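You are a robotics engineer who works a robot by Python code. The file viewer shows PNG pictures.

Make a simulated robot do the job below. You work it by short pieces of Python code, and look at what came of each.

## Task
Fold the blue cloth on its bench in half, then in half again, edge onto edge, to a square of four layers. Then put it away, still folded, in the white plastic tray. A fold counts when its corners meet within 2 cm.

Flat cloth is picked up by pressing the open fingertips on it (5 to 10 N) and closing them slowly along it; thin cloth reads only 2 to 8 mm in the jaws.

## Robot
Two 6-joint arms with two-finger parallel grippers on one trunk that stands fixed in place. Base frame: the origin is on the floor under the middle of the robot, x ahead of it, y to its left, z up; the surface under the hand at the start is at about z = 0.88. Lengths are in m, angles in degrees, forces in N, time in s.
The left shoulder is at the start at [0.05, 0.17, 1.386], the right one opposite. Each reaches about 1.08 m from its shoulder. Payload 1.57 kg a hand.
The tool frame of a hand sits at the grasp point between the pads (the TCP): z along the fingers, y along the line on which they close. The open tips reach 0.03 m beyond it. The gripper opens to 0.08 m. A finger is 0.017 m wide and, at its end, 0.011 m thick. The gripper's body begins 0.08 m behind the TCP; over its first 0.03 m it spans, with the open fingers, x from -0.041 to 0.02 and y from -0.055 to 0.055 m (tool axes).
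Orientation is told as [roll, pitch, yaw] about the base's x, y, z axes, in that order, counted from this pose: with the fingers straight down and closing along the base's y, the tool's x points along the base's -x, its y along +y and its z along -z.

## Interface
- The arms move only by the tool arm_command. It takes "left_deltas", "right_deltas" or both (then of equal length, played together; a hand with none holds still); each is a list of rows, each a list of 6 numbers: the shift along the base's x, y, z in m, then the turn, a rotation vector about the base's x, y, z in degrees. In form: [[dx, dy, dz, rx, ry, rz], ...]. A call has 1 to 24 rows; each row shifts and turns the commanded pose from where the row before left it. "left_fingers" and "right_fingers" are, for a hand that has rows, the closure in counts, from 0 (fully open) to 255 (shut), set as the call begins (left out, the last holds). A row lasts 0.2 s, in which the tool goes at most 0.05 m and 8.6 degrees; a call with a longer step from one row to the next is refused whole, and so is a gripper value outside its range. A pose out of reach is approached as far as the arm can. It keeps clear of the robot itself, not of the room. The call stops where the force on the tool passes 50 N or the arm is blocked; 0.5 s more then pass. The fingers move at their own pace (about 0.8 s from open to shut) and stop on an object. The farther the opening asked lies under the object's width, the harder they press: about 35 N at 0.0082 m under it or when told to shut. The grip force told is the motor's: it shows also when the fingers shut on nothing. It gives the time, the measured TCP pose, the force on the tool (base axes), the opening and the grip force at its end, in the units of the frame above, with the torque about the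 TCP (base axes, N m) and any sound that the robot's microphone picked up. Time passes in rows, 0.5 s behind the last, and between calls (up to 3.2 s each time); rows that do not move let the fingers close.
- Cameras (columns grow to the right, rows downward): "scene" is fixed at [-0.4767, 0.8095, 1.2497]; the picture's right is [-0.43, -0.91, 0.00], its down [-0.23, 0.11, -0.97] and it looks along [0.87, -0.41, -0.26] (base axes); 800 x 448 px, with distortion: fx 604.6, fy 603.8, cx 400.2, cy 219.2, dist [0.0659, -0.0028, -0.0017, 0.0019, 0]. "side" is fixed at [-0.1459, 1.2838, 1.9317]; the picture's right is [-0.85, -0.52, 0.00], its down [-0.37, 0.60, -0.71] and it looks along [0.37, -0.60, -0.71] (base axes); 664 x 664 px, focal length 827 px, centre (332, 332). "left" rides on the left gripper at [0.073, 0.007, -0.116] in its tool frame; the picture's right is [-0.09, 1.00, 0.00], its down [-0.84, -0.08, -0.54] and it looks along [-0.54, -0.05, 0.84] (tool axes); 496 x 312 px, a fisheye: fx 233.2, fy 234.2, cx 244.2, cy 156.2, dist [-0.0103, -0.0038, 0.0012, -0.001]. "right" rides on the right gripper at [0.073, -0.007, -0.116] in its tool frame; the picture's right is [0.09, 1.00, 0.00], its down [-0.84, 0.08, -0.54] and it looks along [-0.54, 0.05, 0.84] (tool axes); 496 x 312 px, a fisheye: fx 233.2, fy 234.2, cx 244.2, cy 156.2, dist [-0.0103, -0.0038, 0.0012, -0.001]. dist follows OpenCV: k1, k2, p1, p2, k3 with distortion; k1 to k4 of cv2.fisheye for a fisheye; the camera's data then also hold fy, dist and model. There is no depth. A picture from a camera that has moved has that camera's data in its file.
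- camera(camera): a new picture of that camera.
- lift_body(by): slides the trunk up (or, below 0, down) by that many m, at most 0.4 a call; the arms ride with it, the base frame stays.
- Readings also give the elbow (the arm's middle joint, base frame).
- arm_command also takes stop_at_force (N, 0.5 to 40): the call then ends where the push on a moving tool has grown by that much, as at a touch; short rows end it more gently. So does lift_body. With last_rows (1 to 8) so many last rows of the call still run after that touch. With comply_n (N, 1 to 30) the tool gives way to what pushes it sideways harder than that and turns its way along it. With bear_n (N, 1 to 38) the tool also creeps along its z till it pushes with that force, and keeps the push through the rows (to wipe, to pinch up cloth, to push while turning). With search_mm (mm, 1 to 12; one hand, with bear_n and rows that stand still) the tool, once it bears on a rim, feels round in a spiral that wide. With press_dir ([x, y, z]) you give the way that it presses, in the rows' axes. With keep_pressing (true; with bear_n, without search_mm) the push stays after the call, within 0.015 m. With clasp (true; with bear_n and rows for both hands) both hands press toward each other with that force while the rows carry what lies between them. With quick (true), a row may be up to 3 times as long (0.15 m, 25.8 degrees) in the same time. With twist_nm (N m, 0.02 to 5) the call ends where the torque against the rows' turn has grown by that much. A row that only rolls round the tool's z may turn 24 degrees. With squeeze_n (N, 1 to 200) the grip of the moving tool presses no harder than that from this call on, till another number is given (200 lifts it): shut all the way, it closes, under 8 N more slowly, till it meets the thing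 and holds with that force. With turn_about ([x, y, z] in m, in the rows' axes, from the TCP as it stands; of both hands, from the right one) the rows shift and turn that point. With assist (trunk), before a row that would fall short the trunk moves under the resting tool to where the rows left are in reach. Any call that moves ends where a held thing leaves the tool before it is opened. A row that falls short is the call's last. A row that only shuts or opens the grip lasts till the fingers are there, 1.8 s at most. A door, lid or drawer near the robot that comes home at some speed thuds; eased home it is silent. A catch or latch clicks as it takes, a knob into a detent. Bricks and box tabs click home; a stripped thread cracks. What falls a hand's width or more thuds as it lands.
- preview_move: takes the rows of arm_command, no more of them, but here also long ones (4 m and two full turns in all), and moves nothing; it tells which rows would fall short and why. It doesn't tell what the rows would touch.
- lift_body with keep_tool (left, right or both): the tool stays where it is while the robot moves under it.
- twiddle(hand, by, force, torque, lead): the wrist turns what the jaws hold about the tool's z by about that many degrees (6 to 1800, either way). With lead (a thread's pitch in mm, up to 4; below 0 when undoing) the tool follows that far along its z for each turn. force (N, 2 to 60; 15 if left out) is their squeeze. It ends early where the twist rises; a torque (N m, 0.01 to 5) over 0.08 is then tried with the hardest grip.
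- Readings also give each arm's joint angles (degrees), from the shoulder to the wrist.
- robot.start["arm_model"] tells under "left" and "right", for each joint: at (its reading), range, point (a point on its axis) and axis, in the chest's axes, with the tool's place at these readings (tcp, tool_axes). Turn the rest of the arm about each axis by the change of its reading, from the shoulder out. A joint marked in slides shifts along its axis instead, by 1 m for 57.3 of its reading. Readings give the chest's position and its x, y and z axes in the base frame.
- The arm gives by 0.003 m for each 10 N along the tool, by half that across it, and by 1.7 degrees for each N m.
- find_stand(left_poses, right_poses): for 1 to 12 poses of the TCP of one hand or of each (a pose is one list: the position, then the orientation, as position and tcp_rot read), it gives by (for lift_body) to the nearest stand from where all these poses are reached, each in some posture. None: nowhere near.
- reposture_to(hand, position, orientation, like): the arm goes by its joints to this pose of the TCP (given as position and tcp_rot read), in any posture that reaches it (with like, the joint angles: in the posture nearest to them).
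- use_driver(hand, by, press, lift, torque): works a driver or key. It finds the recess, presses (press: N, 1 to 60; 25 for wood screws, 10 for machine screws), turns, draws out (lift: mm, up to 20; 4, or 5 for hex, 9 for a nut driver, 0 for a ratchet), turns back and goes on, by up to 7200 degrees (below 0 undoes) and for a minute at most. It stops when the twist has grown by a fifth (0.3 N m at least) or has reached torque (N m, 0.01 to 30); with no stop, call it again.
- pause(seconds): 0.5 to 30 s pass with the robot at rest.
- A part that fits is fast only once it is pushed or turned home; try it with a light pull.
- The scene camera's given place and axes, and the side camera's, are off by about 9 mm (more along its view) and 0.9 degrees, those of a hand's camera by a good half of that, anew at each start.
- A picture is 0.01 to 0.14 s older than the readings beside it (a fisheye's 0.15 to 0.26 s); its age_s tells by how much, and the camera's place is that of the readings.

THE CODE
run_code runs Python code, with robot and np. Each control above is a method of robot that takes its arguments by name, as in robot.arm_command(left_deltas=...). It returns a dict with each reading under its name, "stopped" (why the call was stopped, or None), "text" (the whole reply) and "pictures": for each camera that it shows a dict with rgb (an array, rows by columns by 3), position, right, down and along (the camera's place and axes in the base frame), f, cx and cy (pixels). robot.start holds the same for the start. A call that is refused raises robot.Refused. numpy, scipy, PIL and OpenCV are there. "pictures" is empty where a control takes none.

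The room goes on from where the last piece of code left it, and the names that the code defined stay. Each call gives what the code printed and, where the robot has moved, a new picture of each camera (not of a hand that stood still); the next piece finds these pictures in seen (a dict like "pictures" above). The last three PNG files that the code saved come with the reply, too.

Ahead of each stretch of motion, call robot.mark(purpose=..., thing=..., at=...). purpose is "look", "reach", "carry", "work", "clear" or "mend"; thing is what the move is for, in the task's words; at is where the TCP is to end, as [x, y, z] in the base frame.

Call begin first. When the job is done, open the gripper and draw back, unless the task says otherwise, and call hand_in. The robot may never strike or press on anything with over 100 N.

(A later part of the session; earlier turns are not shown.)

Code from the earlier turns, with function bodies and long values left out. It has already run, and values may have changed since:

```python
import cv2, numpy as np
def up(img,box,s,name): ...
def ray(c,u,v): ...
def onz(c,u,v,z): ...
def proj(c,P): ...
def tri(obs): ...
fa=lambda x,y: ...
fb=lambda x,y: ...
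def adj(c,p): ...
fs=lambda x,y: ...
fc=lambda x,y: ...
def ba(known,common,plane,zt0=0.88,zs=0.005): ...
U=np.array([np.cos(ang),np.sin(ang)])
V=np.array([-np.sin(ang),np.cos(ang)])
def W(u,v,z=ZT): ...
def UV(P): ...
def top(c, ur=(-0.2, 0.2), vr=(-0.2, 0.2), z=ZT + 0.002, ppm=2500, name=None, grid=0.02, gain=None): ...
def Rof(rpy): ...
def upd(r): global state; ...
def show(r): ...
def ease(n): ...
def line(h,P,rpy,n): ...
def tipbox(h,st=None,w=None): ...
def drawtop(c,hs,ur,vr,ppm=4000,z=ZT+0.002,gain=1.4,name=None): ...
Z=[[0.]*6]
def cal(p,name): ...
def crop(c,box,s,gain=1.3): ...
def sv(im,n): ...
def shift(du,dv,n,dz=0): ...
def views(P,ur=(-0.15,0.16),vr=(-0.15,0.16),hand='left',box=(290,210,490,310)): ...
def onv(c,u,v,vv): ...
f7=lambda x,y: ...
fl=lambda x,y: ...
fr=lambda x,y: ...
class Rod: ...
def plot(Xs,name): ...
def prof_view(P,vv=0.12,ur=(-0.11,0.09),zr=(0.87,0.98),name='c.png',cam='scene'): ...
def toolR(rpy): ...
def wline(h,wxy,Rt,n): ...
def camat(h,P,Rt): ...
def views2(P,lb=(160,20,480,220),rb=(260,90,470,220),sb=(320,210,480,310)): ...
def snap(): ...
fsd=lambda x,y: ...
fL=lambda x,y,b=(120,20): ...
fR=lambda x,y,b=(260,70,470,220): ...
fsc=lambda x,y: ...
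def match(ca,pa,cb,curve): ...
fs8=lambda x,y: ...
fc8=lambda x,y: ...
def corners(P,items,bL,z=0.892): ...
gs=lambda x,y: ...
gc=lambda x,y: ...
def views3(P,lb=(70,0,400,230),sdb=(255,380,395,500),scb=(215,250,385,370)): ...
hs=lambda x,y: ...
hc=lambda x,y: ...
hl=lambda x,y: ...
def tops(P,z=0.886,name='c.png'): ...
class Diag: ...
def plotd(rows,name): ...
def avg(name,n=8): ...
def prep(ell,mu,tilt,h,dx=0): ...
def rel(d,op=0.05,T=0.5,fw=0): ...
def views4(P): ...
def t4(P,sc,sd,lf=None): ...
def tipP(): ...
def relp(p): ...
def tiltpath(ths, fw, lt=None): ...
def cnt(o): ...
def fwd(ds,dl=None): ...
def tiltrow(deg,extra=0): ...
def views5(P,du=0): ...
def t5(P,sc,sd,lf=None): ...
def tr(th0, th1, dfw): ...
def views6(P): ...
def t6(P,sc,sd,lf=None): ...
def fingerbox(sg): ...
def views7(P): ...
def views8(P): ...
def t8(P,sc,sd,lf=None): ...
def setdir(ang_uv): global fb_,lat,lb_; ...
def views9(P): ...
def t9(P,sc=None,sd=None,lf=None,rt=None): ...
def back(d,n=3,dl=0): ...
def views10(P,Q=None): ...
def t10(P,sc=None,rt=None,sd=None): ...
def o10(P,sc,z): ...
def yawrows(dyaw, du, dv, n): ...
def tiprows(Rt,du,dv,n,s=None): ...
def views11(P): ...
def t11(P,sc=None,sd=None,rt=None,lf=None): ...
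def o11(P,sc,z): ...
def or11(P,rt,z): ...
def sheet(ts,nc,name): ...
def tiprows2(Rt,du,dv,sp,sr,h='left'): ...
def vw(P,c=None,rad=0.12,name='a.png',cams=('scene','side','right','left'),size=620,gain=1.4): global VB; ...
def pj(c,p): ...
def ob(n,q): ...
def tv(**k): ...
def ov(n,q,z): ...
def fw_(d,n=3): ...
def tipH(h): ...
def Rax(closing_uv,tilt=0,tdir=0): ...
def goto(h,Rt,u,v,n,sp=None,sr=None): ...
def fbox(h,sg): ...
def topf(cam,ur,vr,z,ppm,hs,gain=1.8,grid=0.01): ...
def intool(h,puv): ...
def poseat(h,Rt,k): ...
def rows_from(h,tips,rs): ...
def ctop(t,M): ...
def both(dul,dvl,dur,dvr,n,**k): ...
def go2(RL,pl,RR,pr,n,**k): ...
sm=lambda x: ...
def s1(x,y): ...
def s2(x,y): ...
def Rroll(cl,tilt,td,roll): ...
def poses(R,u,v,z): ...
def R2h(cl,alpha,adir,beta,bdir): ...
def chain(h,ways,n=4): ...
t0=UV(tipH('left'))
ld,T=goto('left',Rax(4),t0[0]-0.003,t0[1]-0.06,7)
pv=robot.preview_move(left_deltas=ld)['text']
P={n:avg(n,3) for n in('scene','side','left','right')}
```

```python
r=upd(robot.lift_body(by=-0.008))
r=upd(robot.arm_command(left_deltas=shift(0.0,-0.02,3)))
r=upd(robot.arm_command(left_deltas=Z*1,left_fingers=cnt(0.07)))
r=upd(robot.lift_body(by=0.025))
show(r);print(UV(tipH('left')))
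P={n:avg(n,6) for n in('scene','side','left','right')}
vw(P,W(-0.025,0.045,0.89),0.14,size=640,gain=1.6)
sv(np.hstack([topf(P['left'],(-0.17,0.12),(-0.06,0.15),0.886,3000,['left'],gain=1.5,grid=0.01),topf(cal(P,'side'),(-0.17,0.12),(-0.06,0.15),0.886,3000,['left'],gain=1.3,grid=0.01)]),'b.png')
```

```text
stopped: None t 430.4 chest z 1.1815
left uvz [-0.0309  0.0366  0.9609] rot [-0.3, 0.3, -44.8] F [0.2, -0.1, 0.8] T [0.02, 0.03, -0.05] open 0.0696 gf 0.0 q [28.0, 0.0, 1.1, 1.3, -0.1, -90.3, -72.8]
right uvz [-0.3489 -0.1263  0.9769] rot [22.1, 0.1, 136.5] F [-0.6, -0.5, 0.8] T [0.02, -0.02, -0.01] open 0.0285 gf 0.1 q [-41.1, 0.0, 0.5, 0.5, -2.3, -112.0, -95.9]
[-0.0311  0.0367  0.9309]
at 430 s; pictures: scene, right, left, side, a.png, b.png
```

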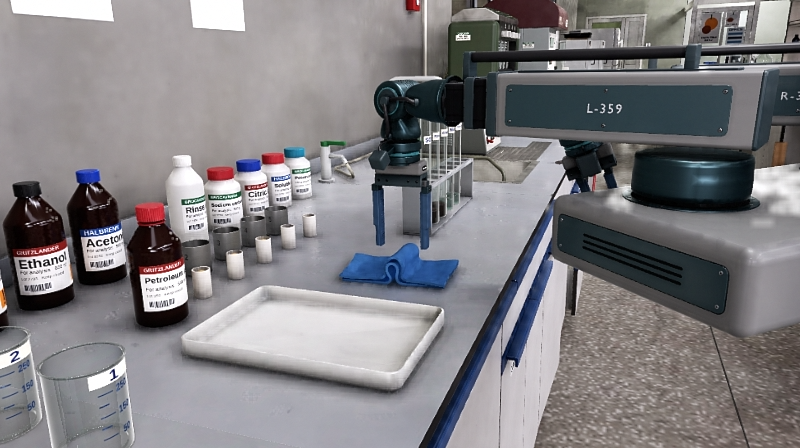

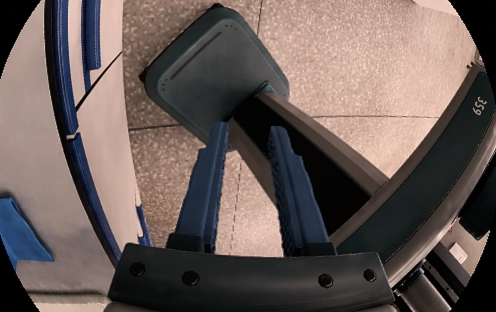

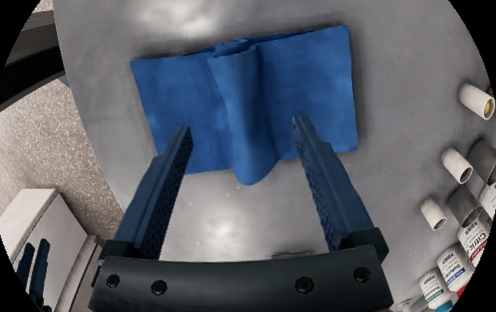

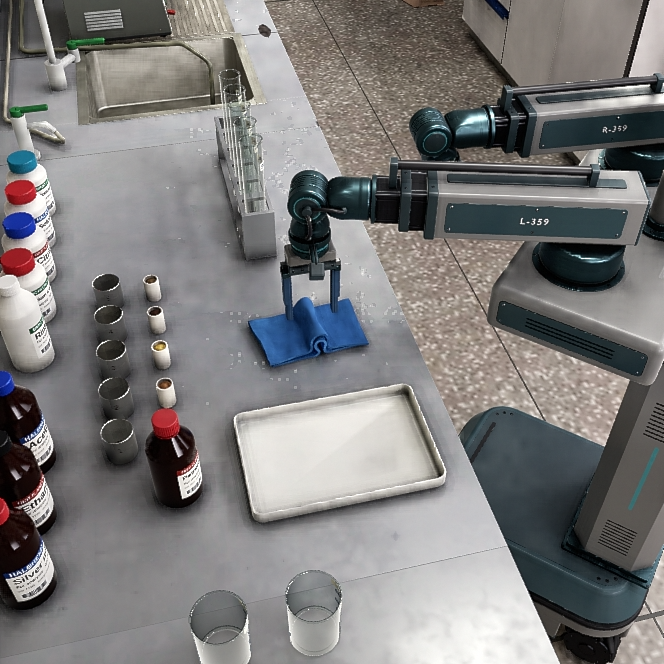

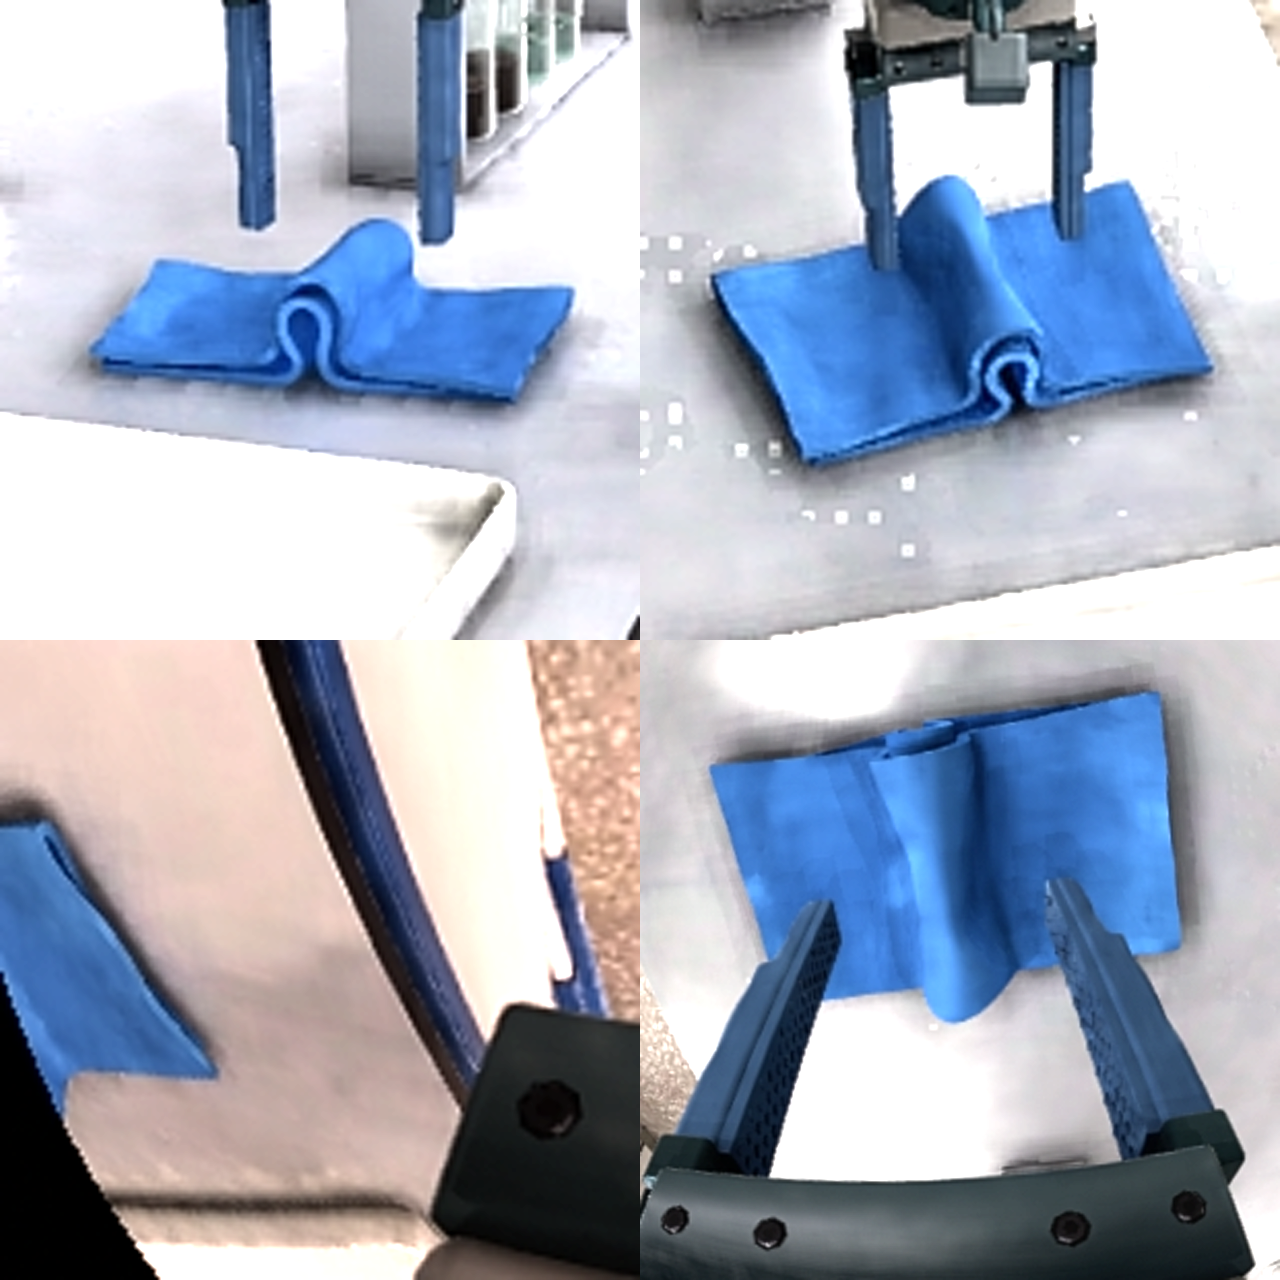

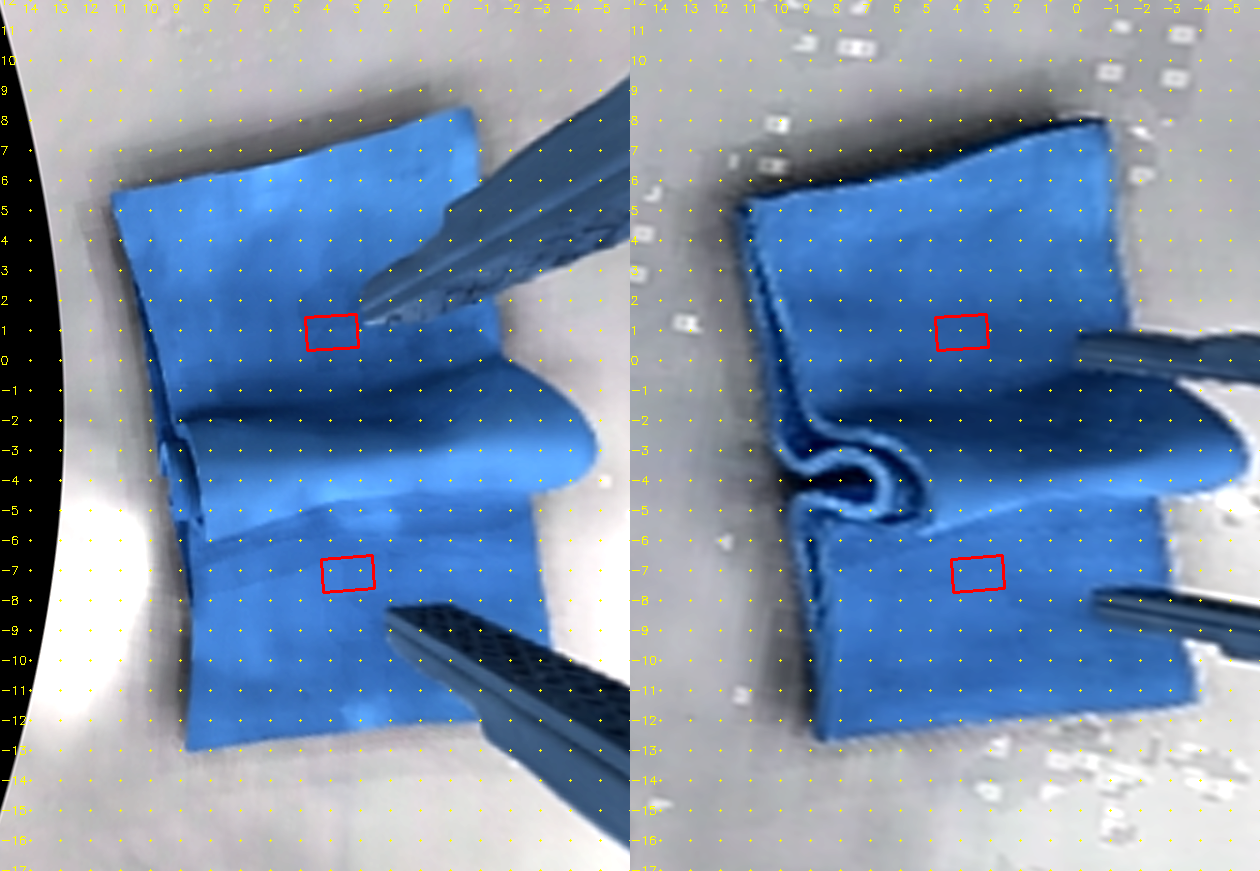

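```python
cl=9.0;al=10
def pair(c,cl,al,beta,sp=0.068):
    d=np.array([-np.sin(np.radians(cl)),np.cos(np.radians(cl))])
    return (R2h(cl,al,cl+270,beta,cl+180),np.array(c)+d*sp/2),(R2h(cl+180,al,cl+90,beta,cl+180),np.array(c)-d*sp/2)
def pvp(seq,n=2,pre=None):
    wl=[];wr=[]
    for s in seq:
        a,b=pair(*s);wl.append(a);wr.append(b)
    return robot.preview_move(left_deltas=chain('left',wl,n),right_deltas=chain('right',wr,n))['text']
C0=(-0.0315,0.038)
print('pinch',pvp([(C0,cl,al,0)],4))
print('bench',pvp([(C0,cl,al,0),((-0.04,0.038),4,al,22),((0.05,0.044),4,al,22)],3))
for vc in(0.314,0.304):
  for u in(-0.10,-0.085,-0.07,0.0,0.01,0.02,0.03):
    c=(u,vc+0.07*(u+0.027))
    print(vc,u,pvp([(C0,cl,al,0),((-0.04,0.05),4,al,22),((-0.04,0.3),4,al,22),(c,4,al,22)],3)[:170].replace('\n',' | '))
```

```text
pinch every row is in reach
bench every row is in reach
0.314 -0.1 left hand would fall short: row 8 (row 8: joint 5 at its end (1 is at the shoulder); short by 0.01 m and 0.0 degrees; another posture of the arm reaches the last pose; wi
0.314 -0.085 left hand would fall short: row 8 (row 8: joint 5 at its end (1 is at the shoulder); short by 0.01 m and 0.0 degrees; another posture of the arm reaches the last pose; wi
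0.314 -0.07 left hand would fall short: row 8 (row 8: joint 5 at its end (1 is at the shoulder); short by 0.01 m and 0.0 degrees; another posture of the arm reaches the last pose; wi
0.314 0.0 left hand would fall short: row 8 (row 8: joint 5 at its end (1 is at the shoulder); short by 0.01 m and 0.0 degrees; another posture of the arm reaches the last pose; wi
0.314 0.01 left hand would fall short: row 8 (row 8: joint 5 at its end (1 is at the shoulder); short by 0.01 m and 0.0 degrees; another posture of the arm reaches the last pose; wi
0.314 0.02 left hand would fall short: row 8 (row 8: joint 5 at its end (1 is at the shoulder); short by 0.01 m and 0.0 degrees; another posture of the arm reaches the last pose; wi
0.314 0.03 left hand would fall short: row 8 (row 8: joint 5 at its end (1 is at the shoulder); short by 0.01 m and 0.0 degrees; another posture of the arm reaches the last pose; wi
0.304 -0.1 left hand would fall short: row 8 (row 8: joint 5 at its end (1 is at the shoulder); short by 0.01 m and 0.0 degrees; another posture of the arm reaches the last pose; wi
0.304 -0.085 left hand would fall short: row 8 (row 8: joint 5 at its end (1 is at the shoulder); short by 0.01 m and 0.0 degrees; another posture of the arm reaches the last pose; wi
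0.304 -0.07 left hand would fall short: row 8 (row 8: joint 5 at its end (1 is at the shoulder); short by 0.01 m and 0.0 degrees; another posture of the arm reaches the last pose; wi
0.304 0.0 left hand would fall short: row 8 (row 8: joint 5 at its end (1 is at the shoulder); short by 0.01 m and 0.0 degrees; another posture of the arm reaches the last pose; wi
0.304 0.01 left hand would fall short: row 8 (row 8: joint 5 at its end (1 is at the shoulder); short by 0.01 m and 0.0 degrees; another posture of the arm reaches the last pose; wi
0.304 0.02 left hand would fall short: row 8 (row 8: joint 5 at its end (1 is at the shoulder); short by 0.01 m and 0.0 degrees; another posture of the arm reaches the last pose; wi
0.304 0.03 left hand would fall short: row 8 (row 8: joint 5 at its end (1 is at the shoulder); short by 0.01 m and 0.0 degrees; another posture of the arm reaches the last pose; wi
at 430 s; pictures: scene, side
```

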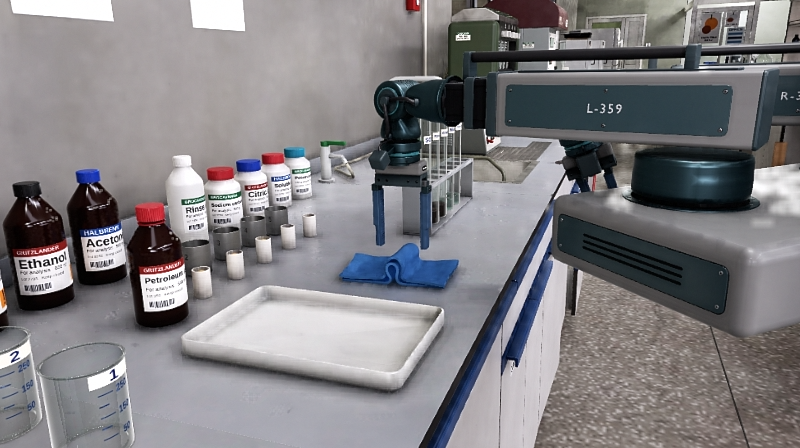

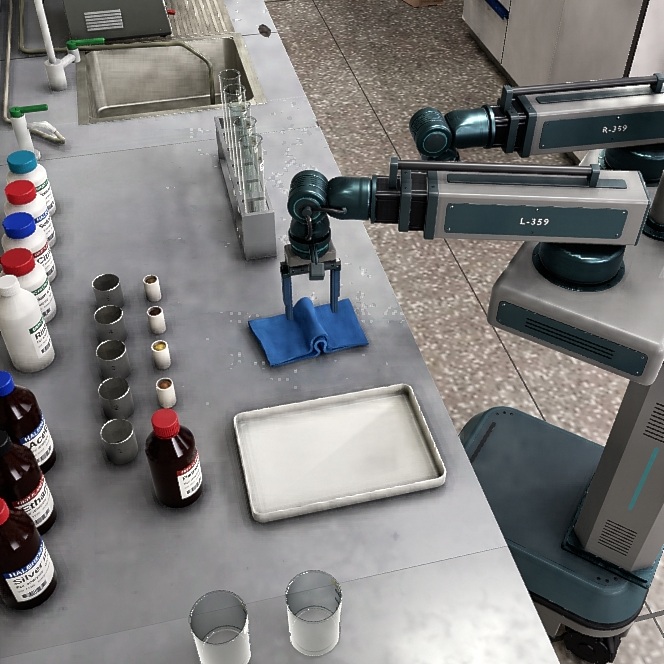

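```python
be=19
for vc in(0.314,0.304):
  for u in(-0.085,-0.07,-0.055,0.01,0.025,0.04):
    c=(u,vc+0.07*(u+0.027))
    print(vc,u,pvp([(C0,cl,al,0),((-0.04,0.05),4,al,be),((-0.04,0.18),4,al,be),((-0.04,0.3),4,al,be),(c,4,al,be)],4)[:330].replace('\n',' | '))
```

```text
0.314 -0.085 every row is in reach
0.314 -0.07 every row is in reach
0.314 -0.055 every row is in reach
0.314 0.01 every row is in reach
0.314 0.025 every row is in reach
0.314 0.04 right hand would fall short: row 20 (row 20: joint 2, 3 at its end (1 is at the shoulder); short by 0.015 m and 0.0 degrees; no clear posture reaches the last pose from here; with assist the robot looks for a place from which the rows are in reach)
0.304 -0.085 every row is in reach
0.304 -0.07 every row is in reach
0.304 -0.055 every row is in reach
0.304 0.01 every row is in reach
0.304 0.025 every row is in reach
0.304 0.04 right hand would fall short: row 20 (row 20: joint 2, 3 at its end (1 is at the shoulder); short by 0.012 m and 0.0 degrees; no clear posture reaches the last pose from here; with assist the robot looks for a place from which the rows are in reach)
at 430 s; pictures: scene, side
```

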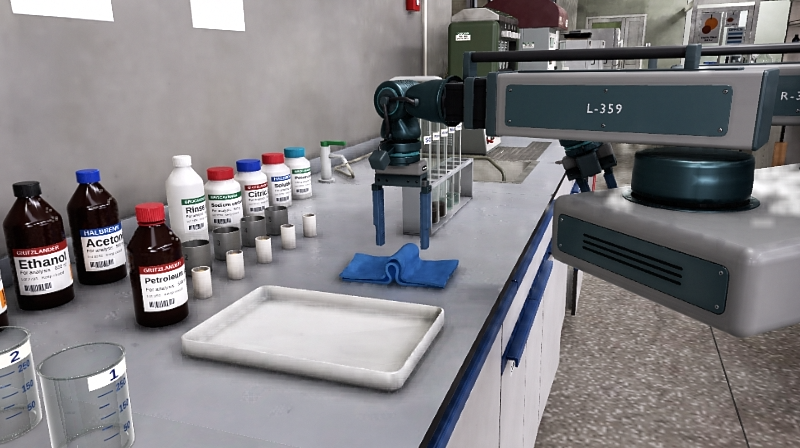

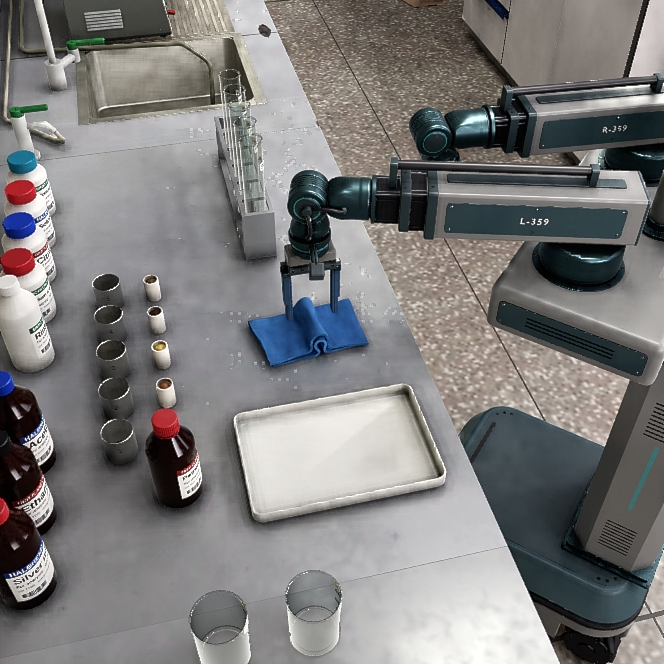

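```python
(RLp,plp),(RRp,prp)=pair(C0,cl,al,0)
n=16;t=np.linspace(0,1,n+1)
ld,Tl=goto('left',RLp,*plp,n,sp=sm(t/0.5),sr=sm(t/0.5))
rd,Tr=goto('right',RRp,*prp,n,sp=sm(t),sr=sm((t-0.1)/0.8))
print(np.round(np.c_[Tl,Tr],3))
pv=robot.preview_move(left_deltas=ld,right_deltas=rd)['text'];print(pv);assert 'every row' in pv
robot.mark(purpose="reach",thing="blue cloth",at=[float(x) for x in W(*plp,0.917)])
r=upd(robot.arm_command(left_deltas=ld,right_deltas=rd,left_fingers=cnt(0.055),right_fingers=cnt(0.055)))
show(r);print(UV(tipH('left')),UV(tipH('right')))
P={n:avg(n,6) for n in('scene','side','left','right')}
sv(np.hstack([topf(P[c],(-0.17,0.12),(-0.06,0.15),0.886,2900,['left','right'],gain=1.5,grid=0.01) for c in('left','right')]+[topf(cal(P,'side'),(-0.17,0.12),(-0.06,0.15),0.886,2900,['left','right'],gain=1.3,grid=0.01)]),'b.png')
```

```text
[[-0.031  0.037  0.931 -0.36  -0.127  0.949]
 [-0.031  0.038  0.931 -0.356 -0.126  0.949]
 [-0.032  0.042  0.931 -0.346 -0.122  0.949]
 [-0.033  0.048  0.931 -0.329 -0.115  0.948]
 [-0.034  0.054  0.932 -0.308 -0.107  0.946]
 [-0.035  0.061  0.933 -0.283 -0.097  0.944]
 [-0.036  0.066  0.934 -0.254 -0.086  0.941]
 [-0.037  0.07   0.934 -0.224 -0.074  0.938]
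 [-0.037  0.072  0.935 -0.193 -0.061  0.936]
 [-0.037  0.072  0.935 -0.162 -0.049  0.935]
 [-0.037  0.072  0.935 -0.132 -0.037  0.934]
 [-0.037  0.072  0.935 -0.104 -0.026  0.934]
 [-0.037  0.072  0.935 -0.078 -0.016  0.934]
 [-0.037  0.072  0.935 -0.057 -0.008  0.934]
 [-0.037  0.072  0.935 -0.041 -0.001  0.935]
 [-0.037  0.072  0.935 -0.03   0.003  0.935]
 [-0.037  0.072  0.935 -0.026  0.004  0.935]]
every row is in reach
stopped: None t 433.9 chest z 1.1813
left uvz [-0.036   0.0774  0.9632] rot [0.2, -10.2, -39.6] F [-0.5, 0.2, 0.5] T [-0.02, -0.03, 0.01] open 0.0547 gf 0.1 q [38.2, 0.0, 0.4, 0.5, 9.9, -87.7, -78.0]
right uvz [-0.0265 -0.0016  0.9643] rot [0.0, -10.0, 140.4] F [0.3, 0.3, -0.3] T [0.05, 0.01, -0.02] open 0.0554 gf 0.0 q [-48.1, 0.0, 7.7, 7.7, 10.0, -90.3, -92.3]
[-0.0351  0.0721  0.9337] [-0.0273  0.0036  0.9348]
at 434 s; pictures: scene, right, left, side, b.png
```

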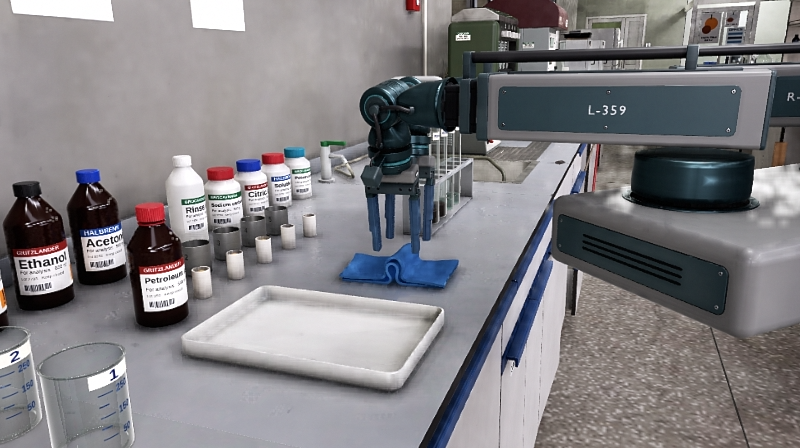

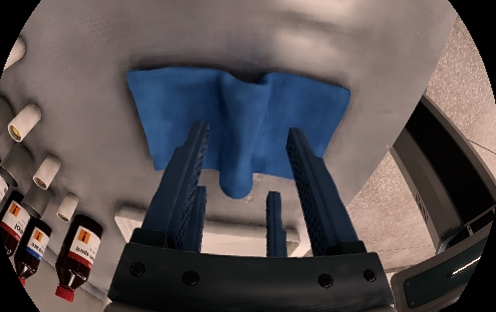

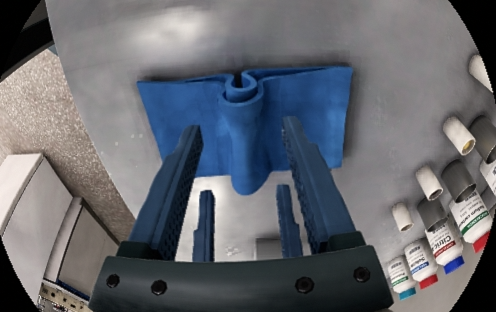

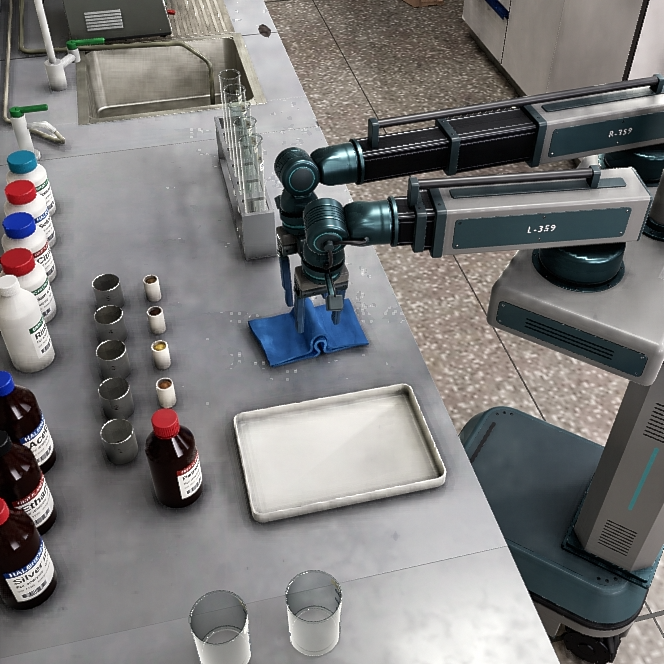

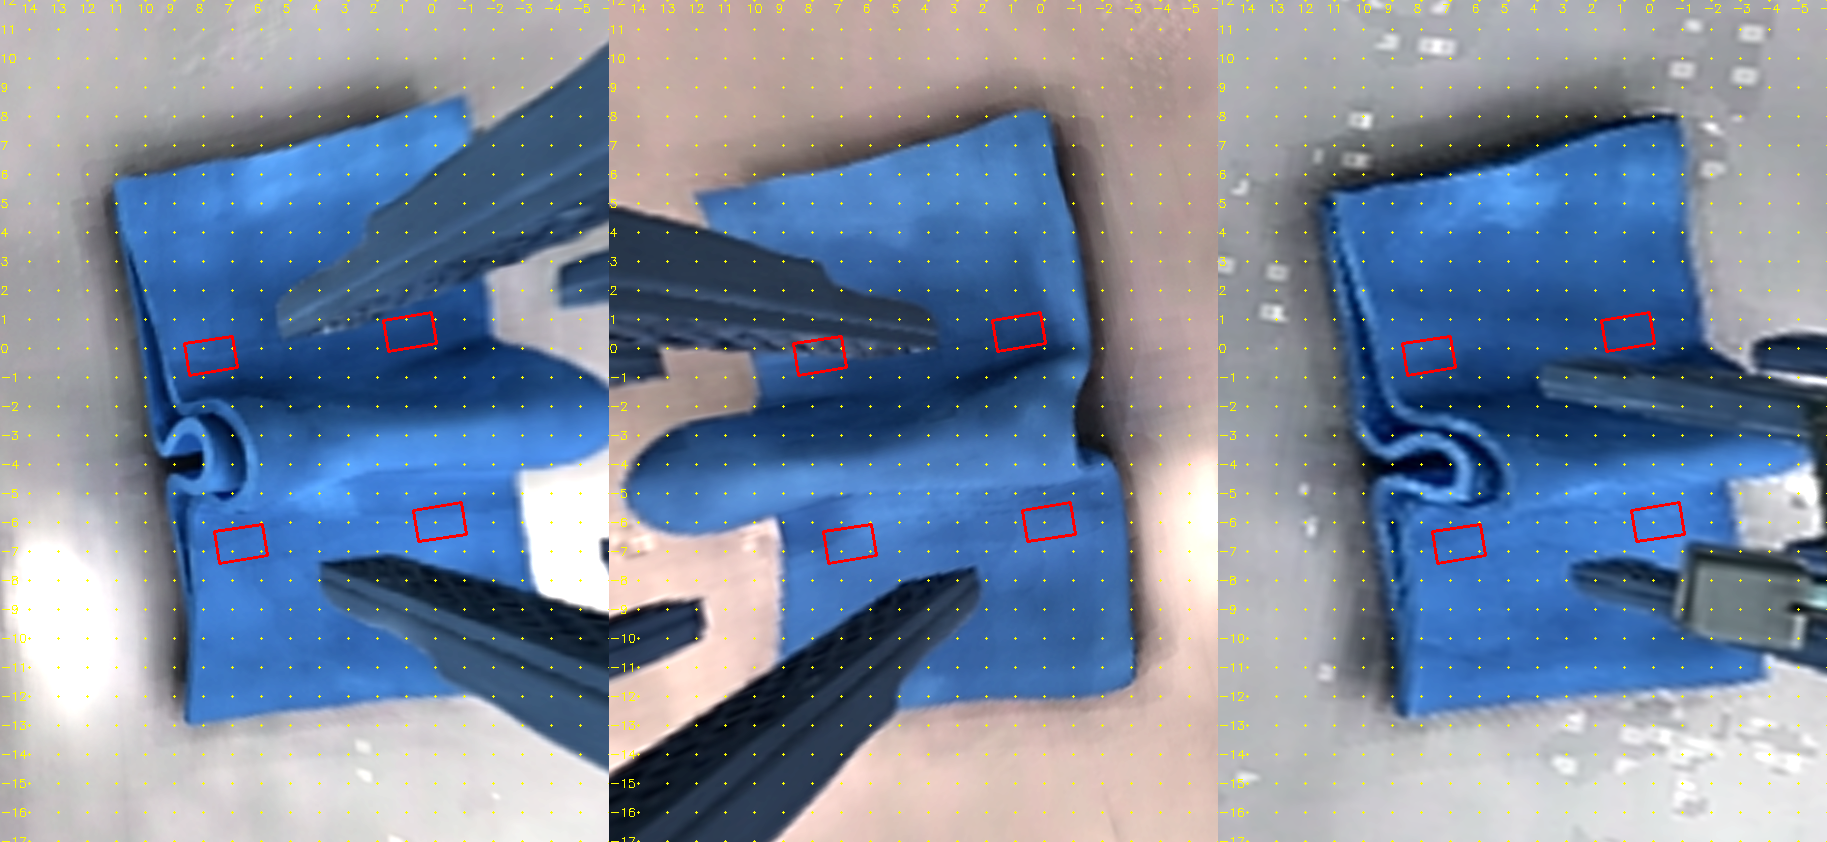

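```python
r=upd(robot.arm_command(left_deltas=shift(-0.003,-0.0005,1)))
r=upd(robot.lift_body(by=-0.028))
r=upd(robot.lift_body(by=-0.025,stop_at_force=6))
show(r);print(UV(tipH('left')),UV(tipH('right')))
for h in('left','right'):
    F=np.array(r[h+'_contact_force']);T=np.array(r[h+'_wrist_torque']);lev=np.array([-T[1],T[0]])/max(F[2],1);print(h,'lever uv',lev@U,lev@V)
P={n:avg(n,4) for n in('scene','side','left','right')}
vw(P,W(-0.03,0.04,0.89),0.13,size=640,gain=1.6)
```

```text
stopped: the force on the tool changed by as much as was asked; the commanded pose is now the measured one t 437.4 chest z 1.1335
left uvz [-0.0399  0.0769  0.9168] rot [0.2, -10.4, -39.5] F [0.4, 1.3, 6.1] T [0.05, 0.01, 0.01] open 0.0546 gf 0.1 q [38.2, 0.0, 0.3, 0.4, 10.0, -87.6, -77.9]
right uvz [-0.0268 -0.0003  0.9174] rot [-0.1, -10.0, 140.3] F [0.1, 1.3, 4.9] T [0.02, -0.03, -0.01] open 0.0554 gf 0.1 q [-48.2, 0.0, 7.7, 7.7, 10.0, -90.2, -92.2]
[-0.0389  0.0716  0.8873] [-0.0276  0.0048  0.8879]
left lever uv 0.004190898781947213 0.00723256920241959
right lever uv 0.007291748856201392 -0.0009871703198164005
at 437 s; pictures: scene, right, left, side, a.png
```

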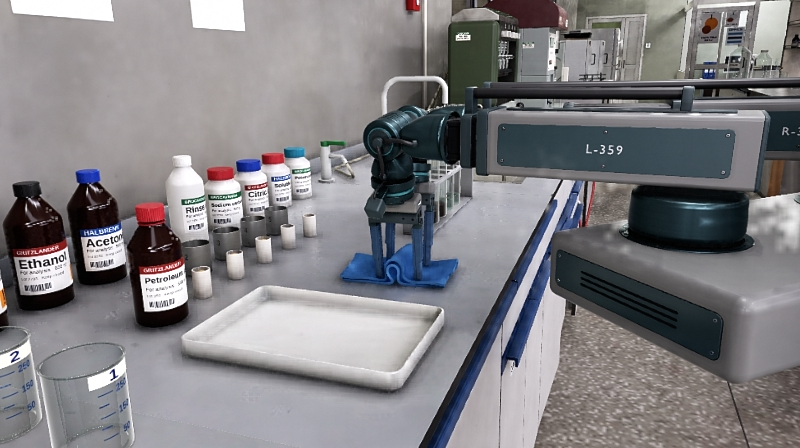

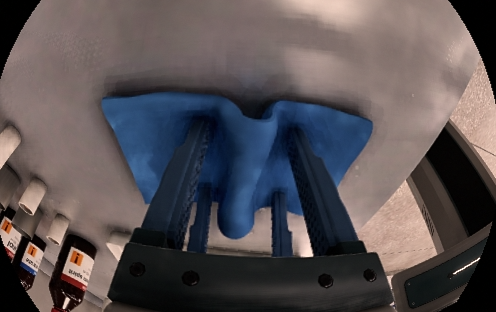

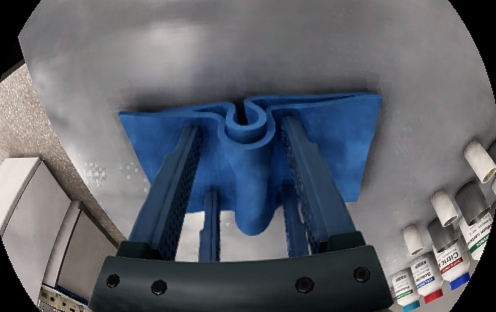

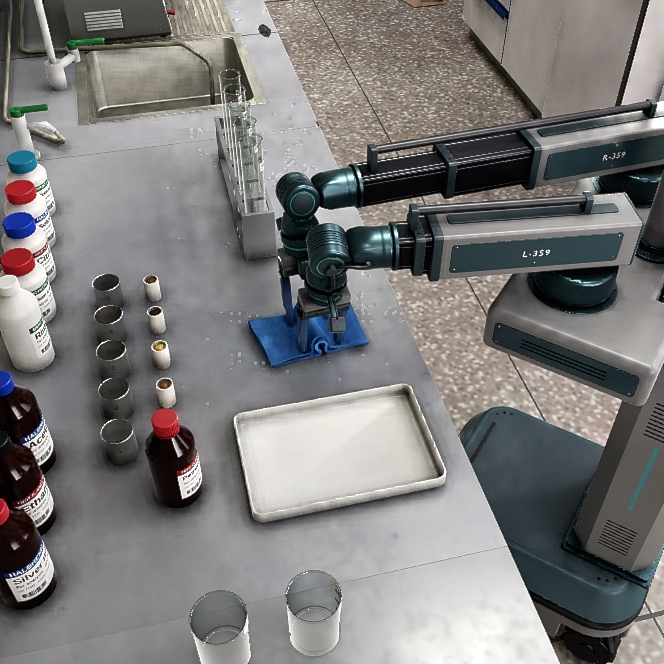

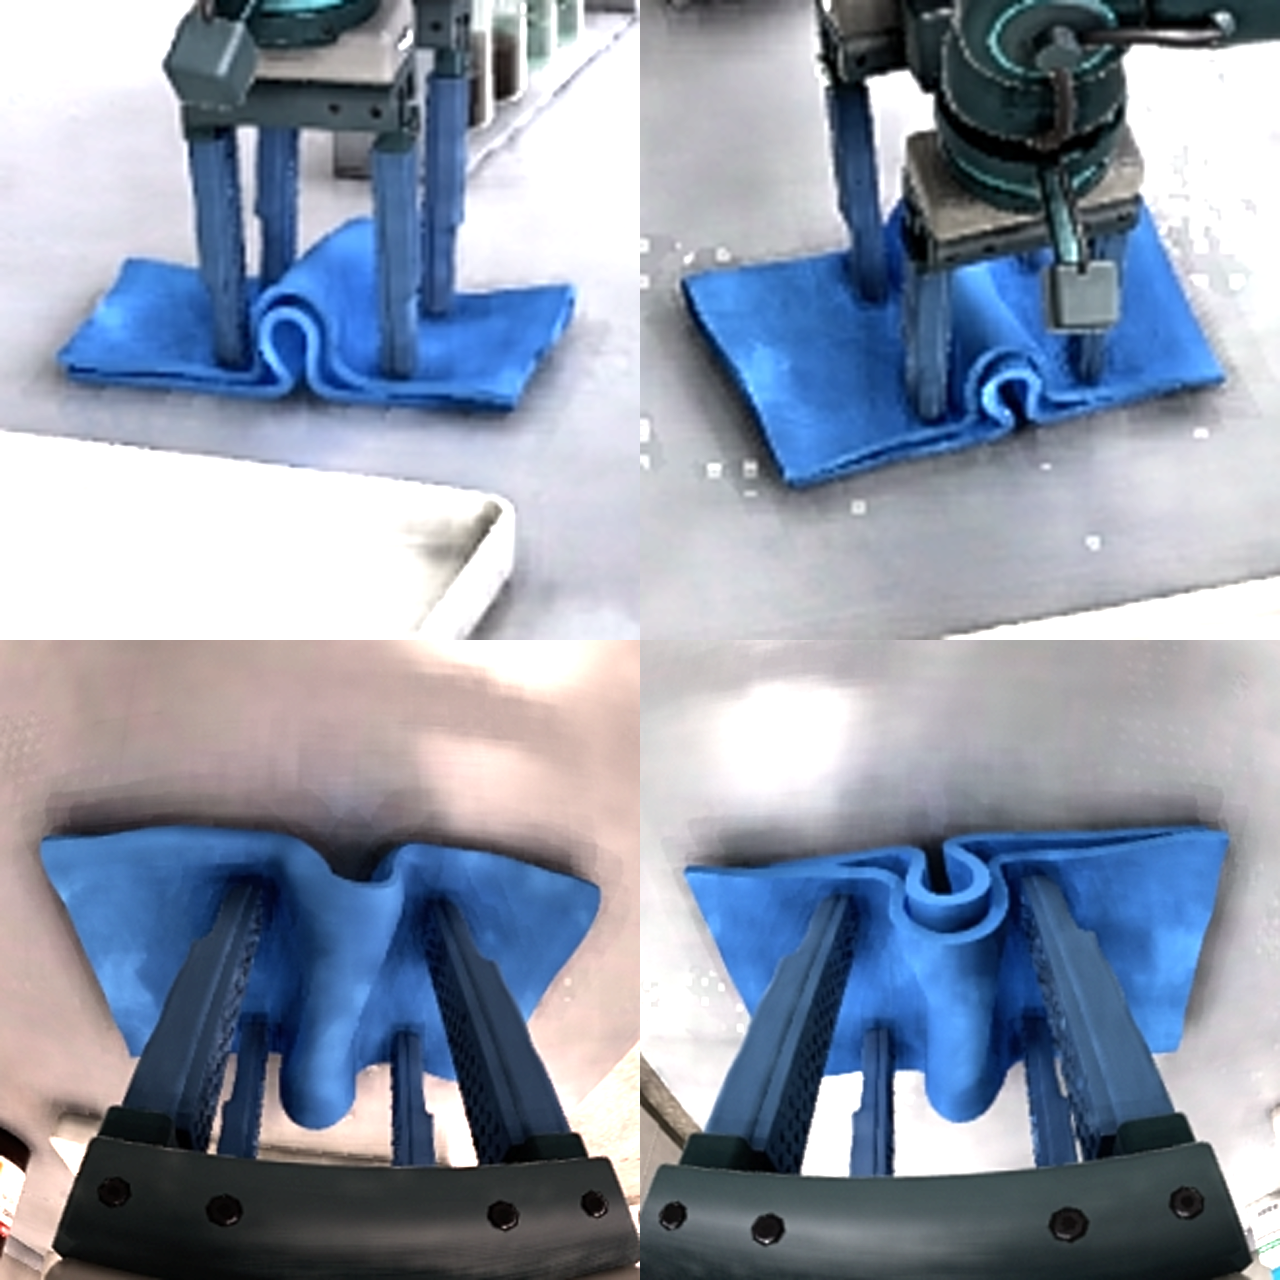

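```python
robot.mark(purpose="work",thing="blue cloth",at=[float(x) for x in W(*plp,0.917)])
r=upd(robot.arm_command(left_deltas=Z*6,right_deltas=Z*6,left_fingers=255,right_fingers=255,squeeze_n=7))
show(r)
r=upd(robot.arm_command(left_deltas=Z*2,right_deltas=Z*2,left_fingers=255,right_fingers=255,squeeze_n=20))
show(r)
P={n:avg(n,6) for n in('scene','side','left','right')}
vw(P,W(-0.03,0.04,0.90),0.11,size=640,gain=1.6)
sv(np.hstack([topf(P[c],(-0.15,0.09),(-0.06,0.15),0.886,2900,['left','right'],gain=1.5,grid=0.01) for c in('left','right')]+[topf(cal(P,'side'),(-0.15,0.09),(-0.06,0.15),0.886,2900,['left','right'],gain=1.3,grid=0.01)]),'b.png')
```

```text
stopped: None t 442.2 chest z 1.1337
left uvz [-0.0402  0.0769  0.9171] rot [0.2, -10.4, -39.7] F [-0.2, -1.6, 5.4] T [-0.03, 0.01, 0.02] open 0.014 gf 5.3 q [38.2, 0.0, 0.3, 0.4, 10.1, -87.6, -78.0]
right uvz [-0.027  -0.0006  0.9177] rot [0.1, -10.1, 140.3] F [1.0, 0.2, 7.1] T [0.01, -0.02, 0.0] open 0.0157 gf 4.8 q [-48.1, 0.0, 7.7, 7.7, 10.1, -90.4, -92.3]
stopped: None t 443.3 chest z 1.1337
left uvz [-0.0404  0.0768  0.9173] rot [0.1, -10.5, -39.7] F [-1.0, -1.5, 6.3] T [0.01, -0.02, -0.02] open 0.011 gf 18.0 q [38.3, 0.0, 0.3, 0.4, 10.3, -87.7, -78.1]
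right uvz [-0.0269  0.0006  0.9167] rot [-0.3, -10.3, 140.5] F [-0.3, -0.6, 8.8] T [0.01, 0.0, 0.0] open 0.0113 gf 14.4 q [-48.1, 0.0, 7.6, 7.7, 10.3, -90.1, -92.4]
at 443 s; pictures: scene, right, left, side, a.png, b.png
```

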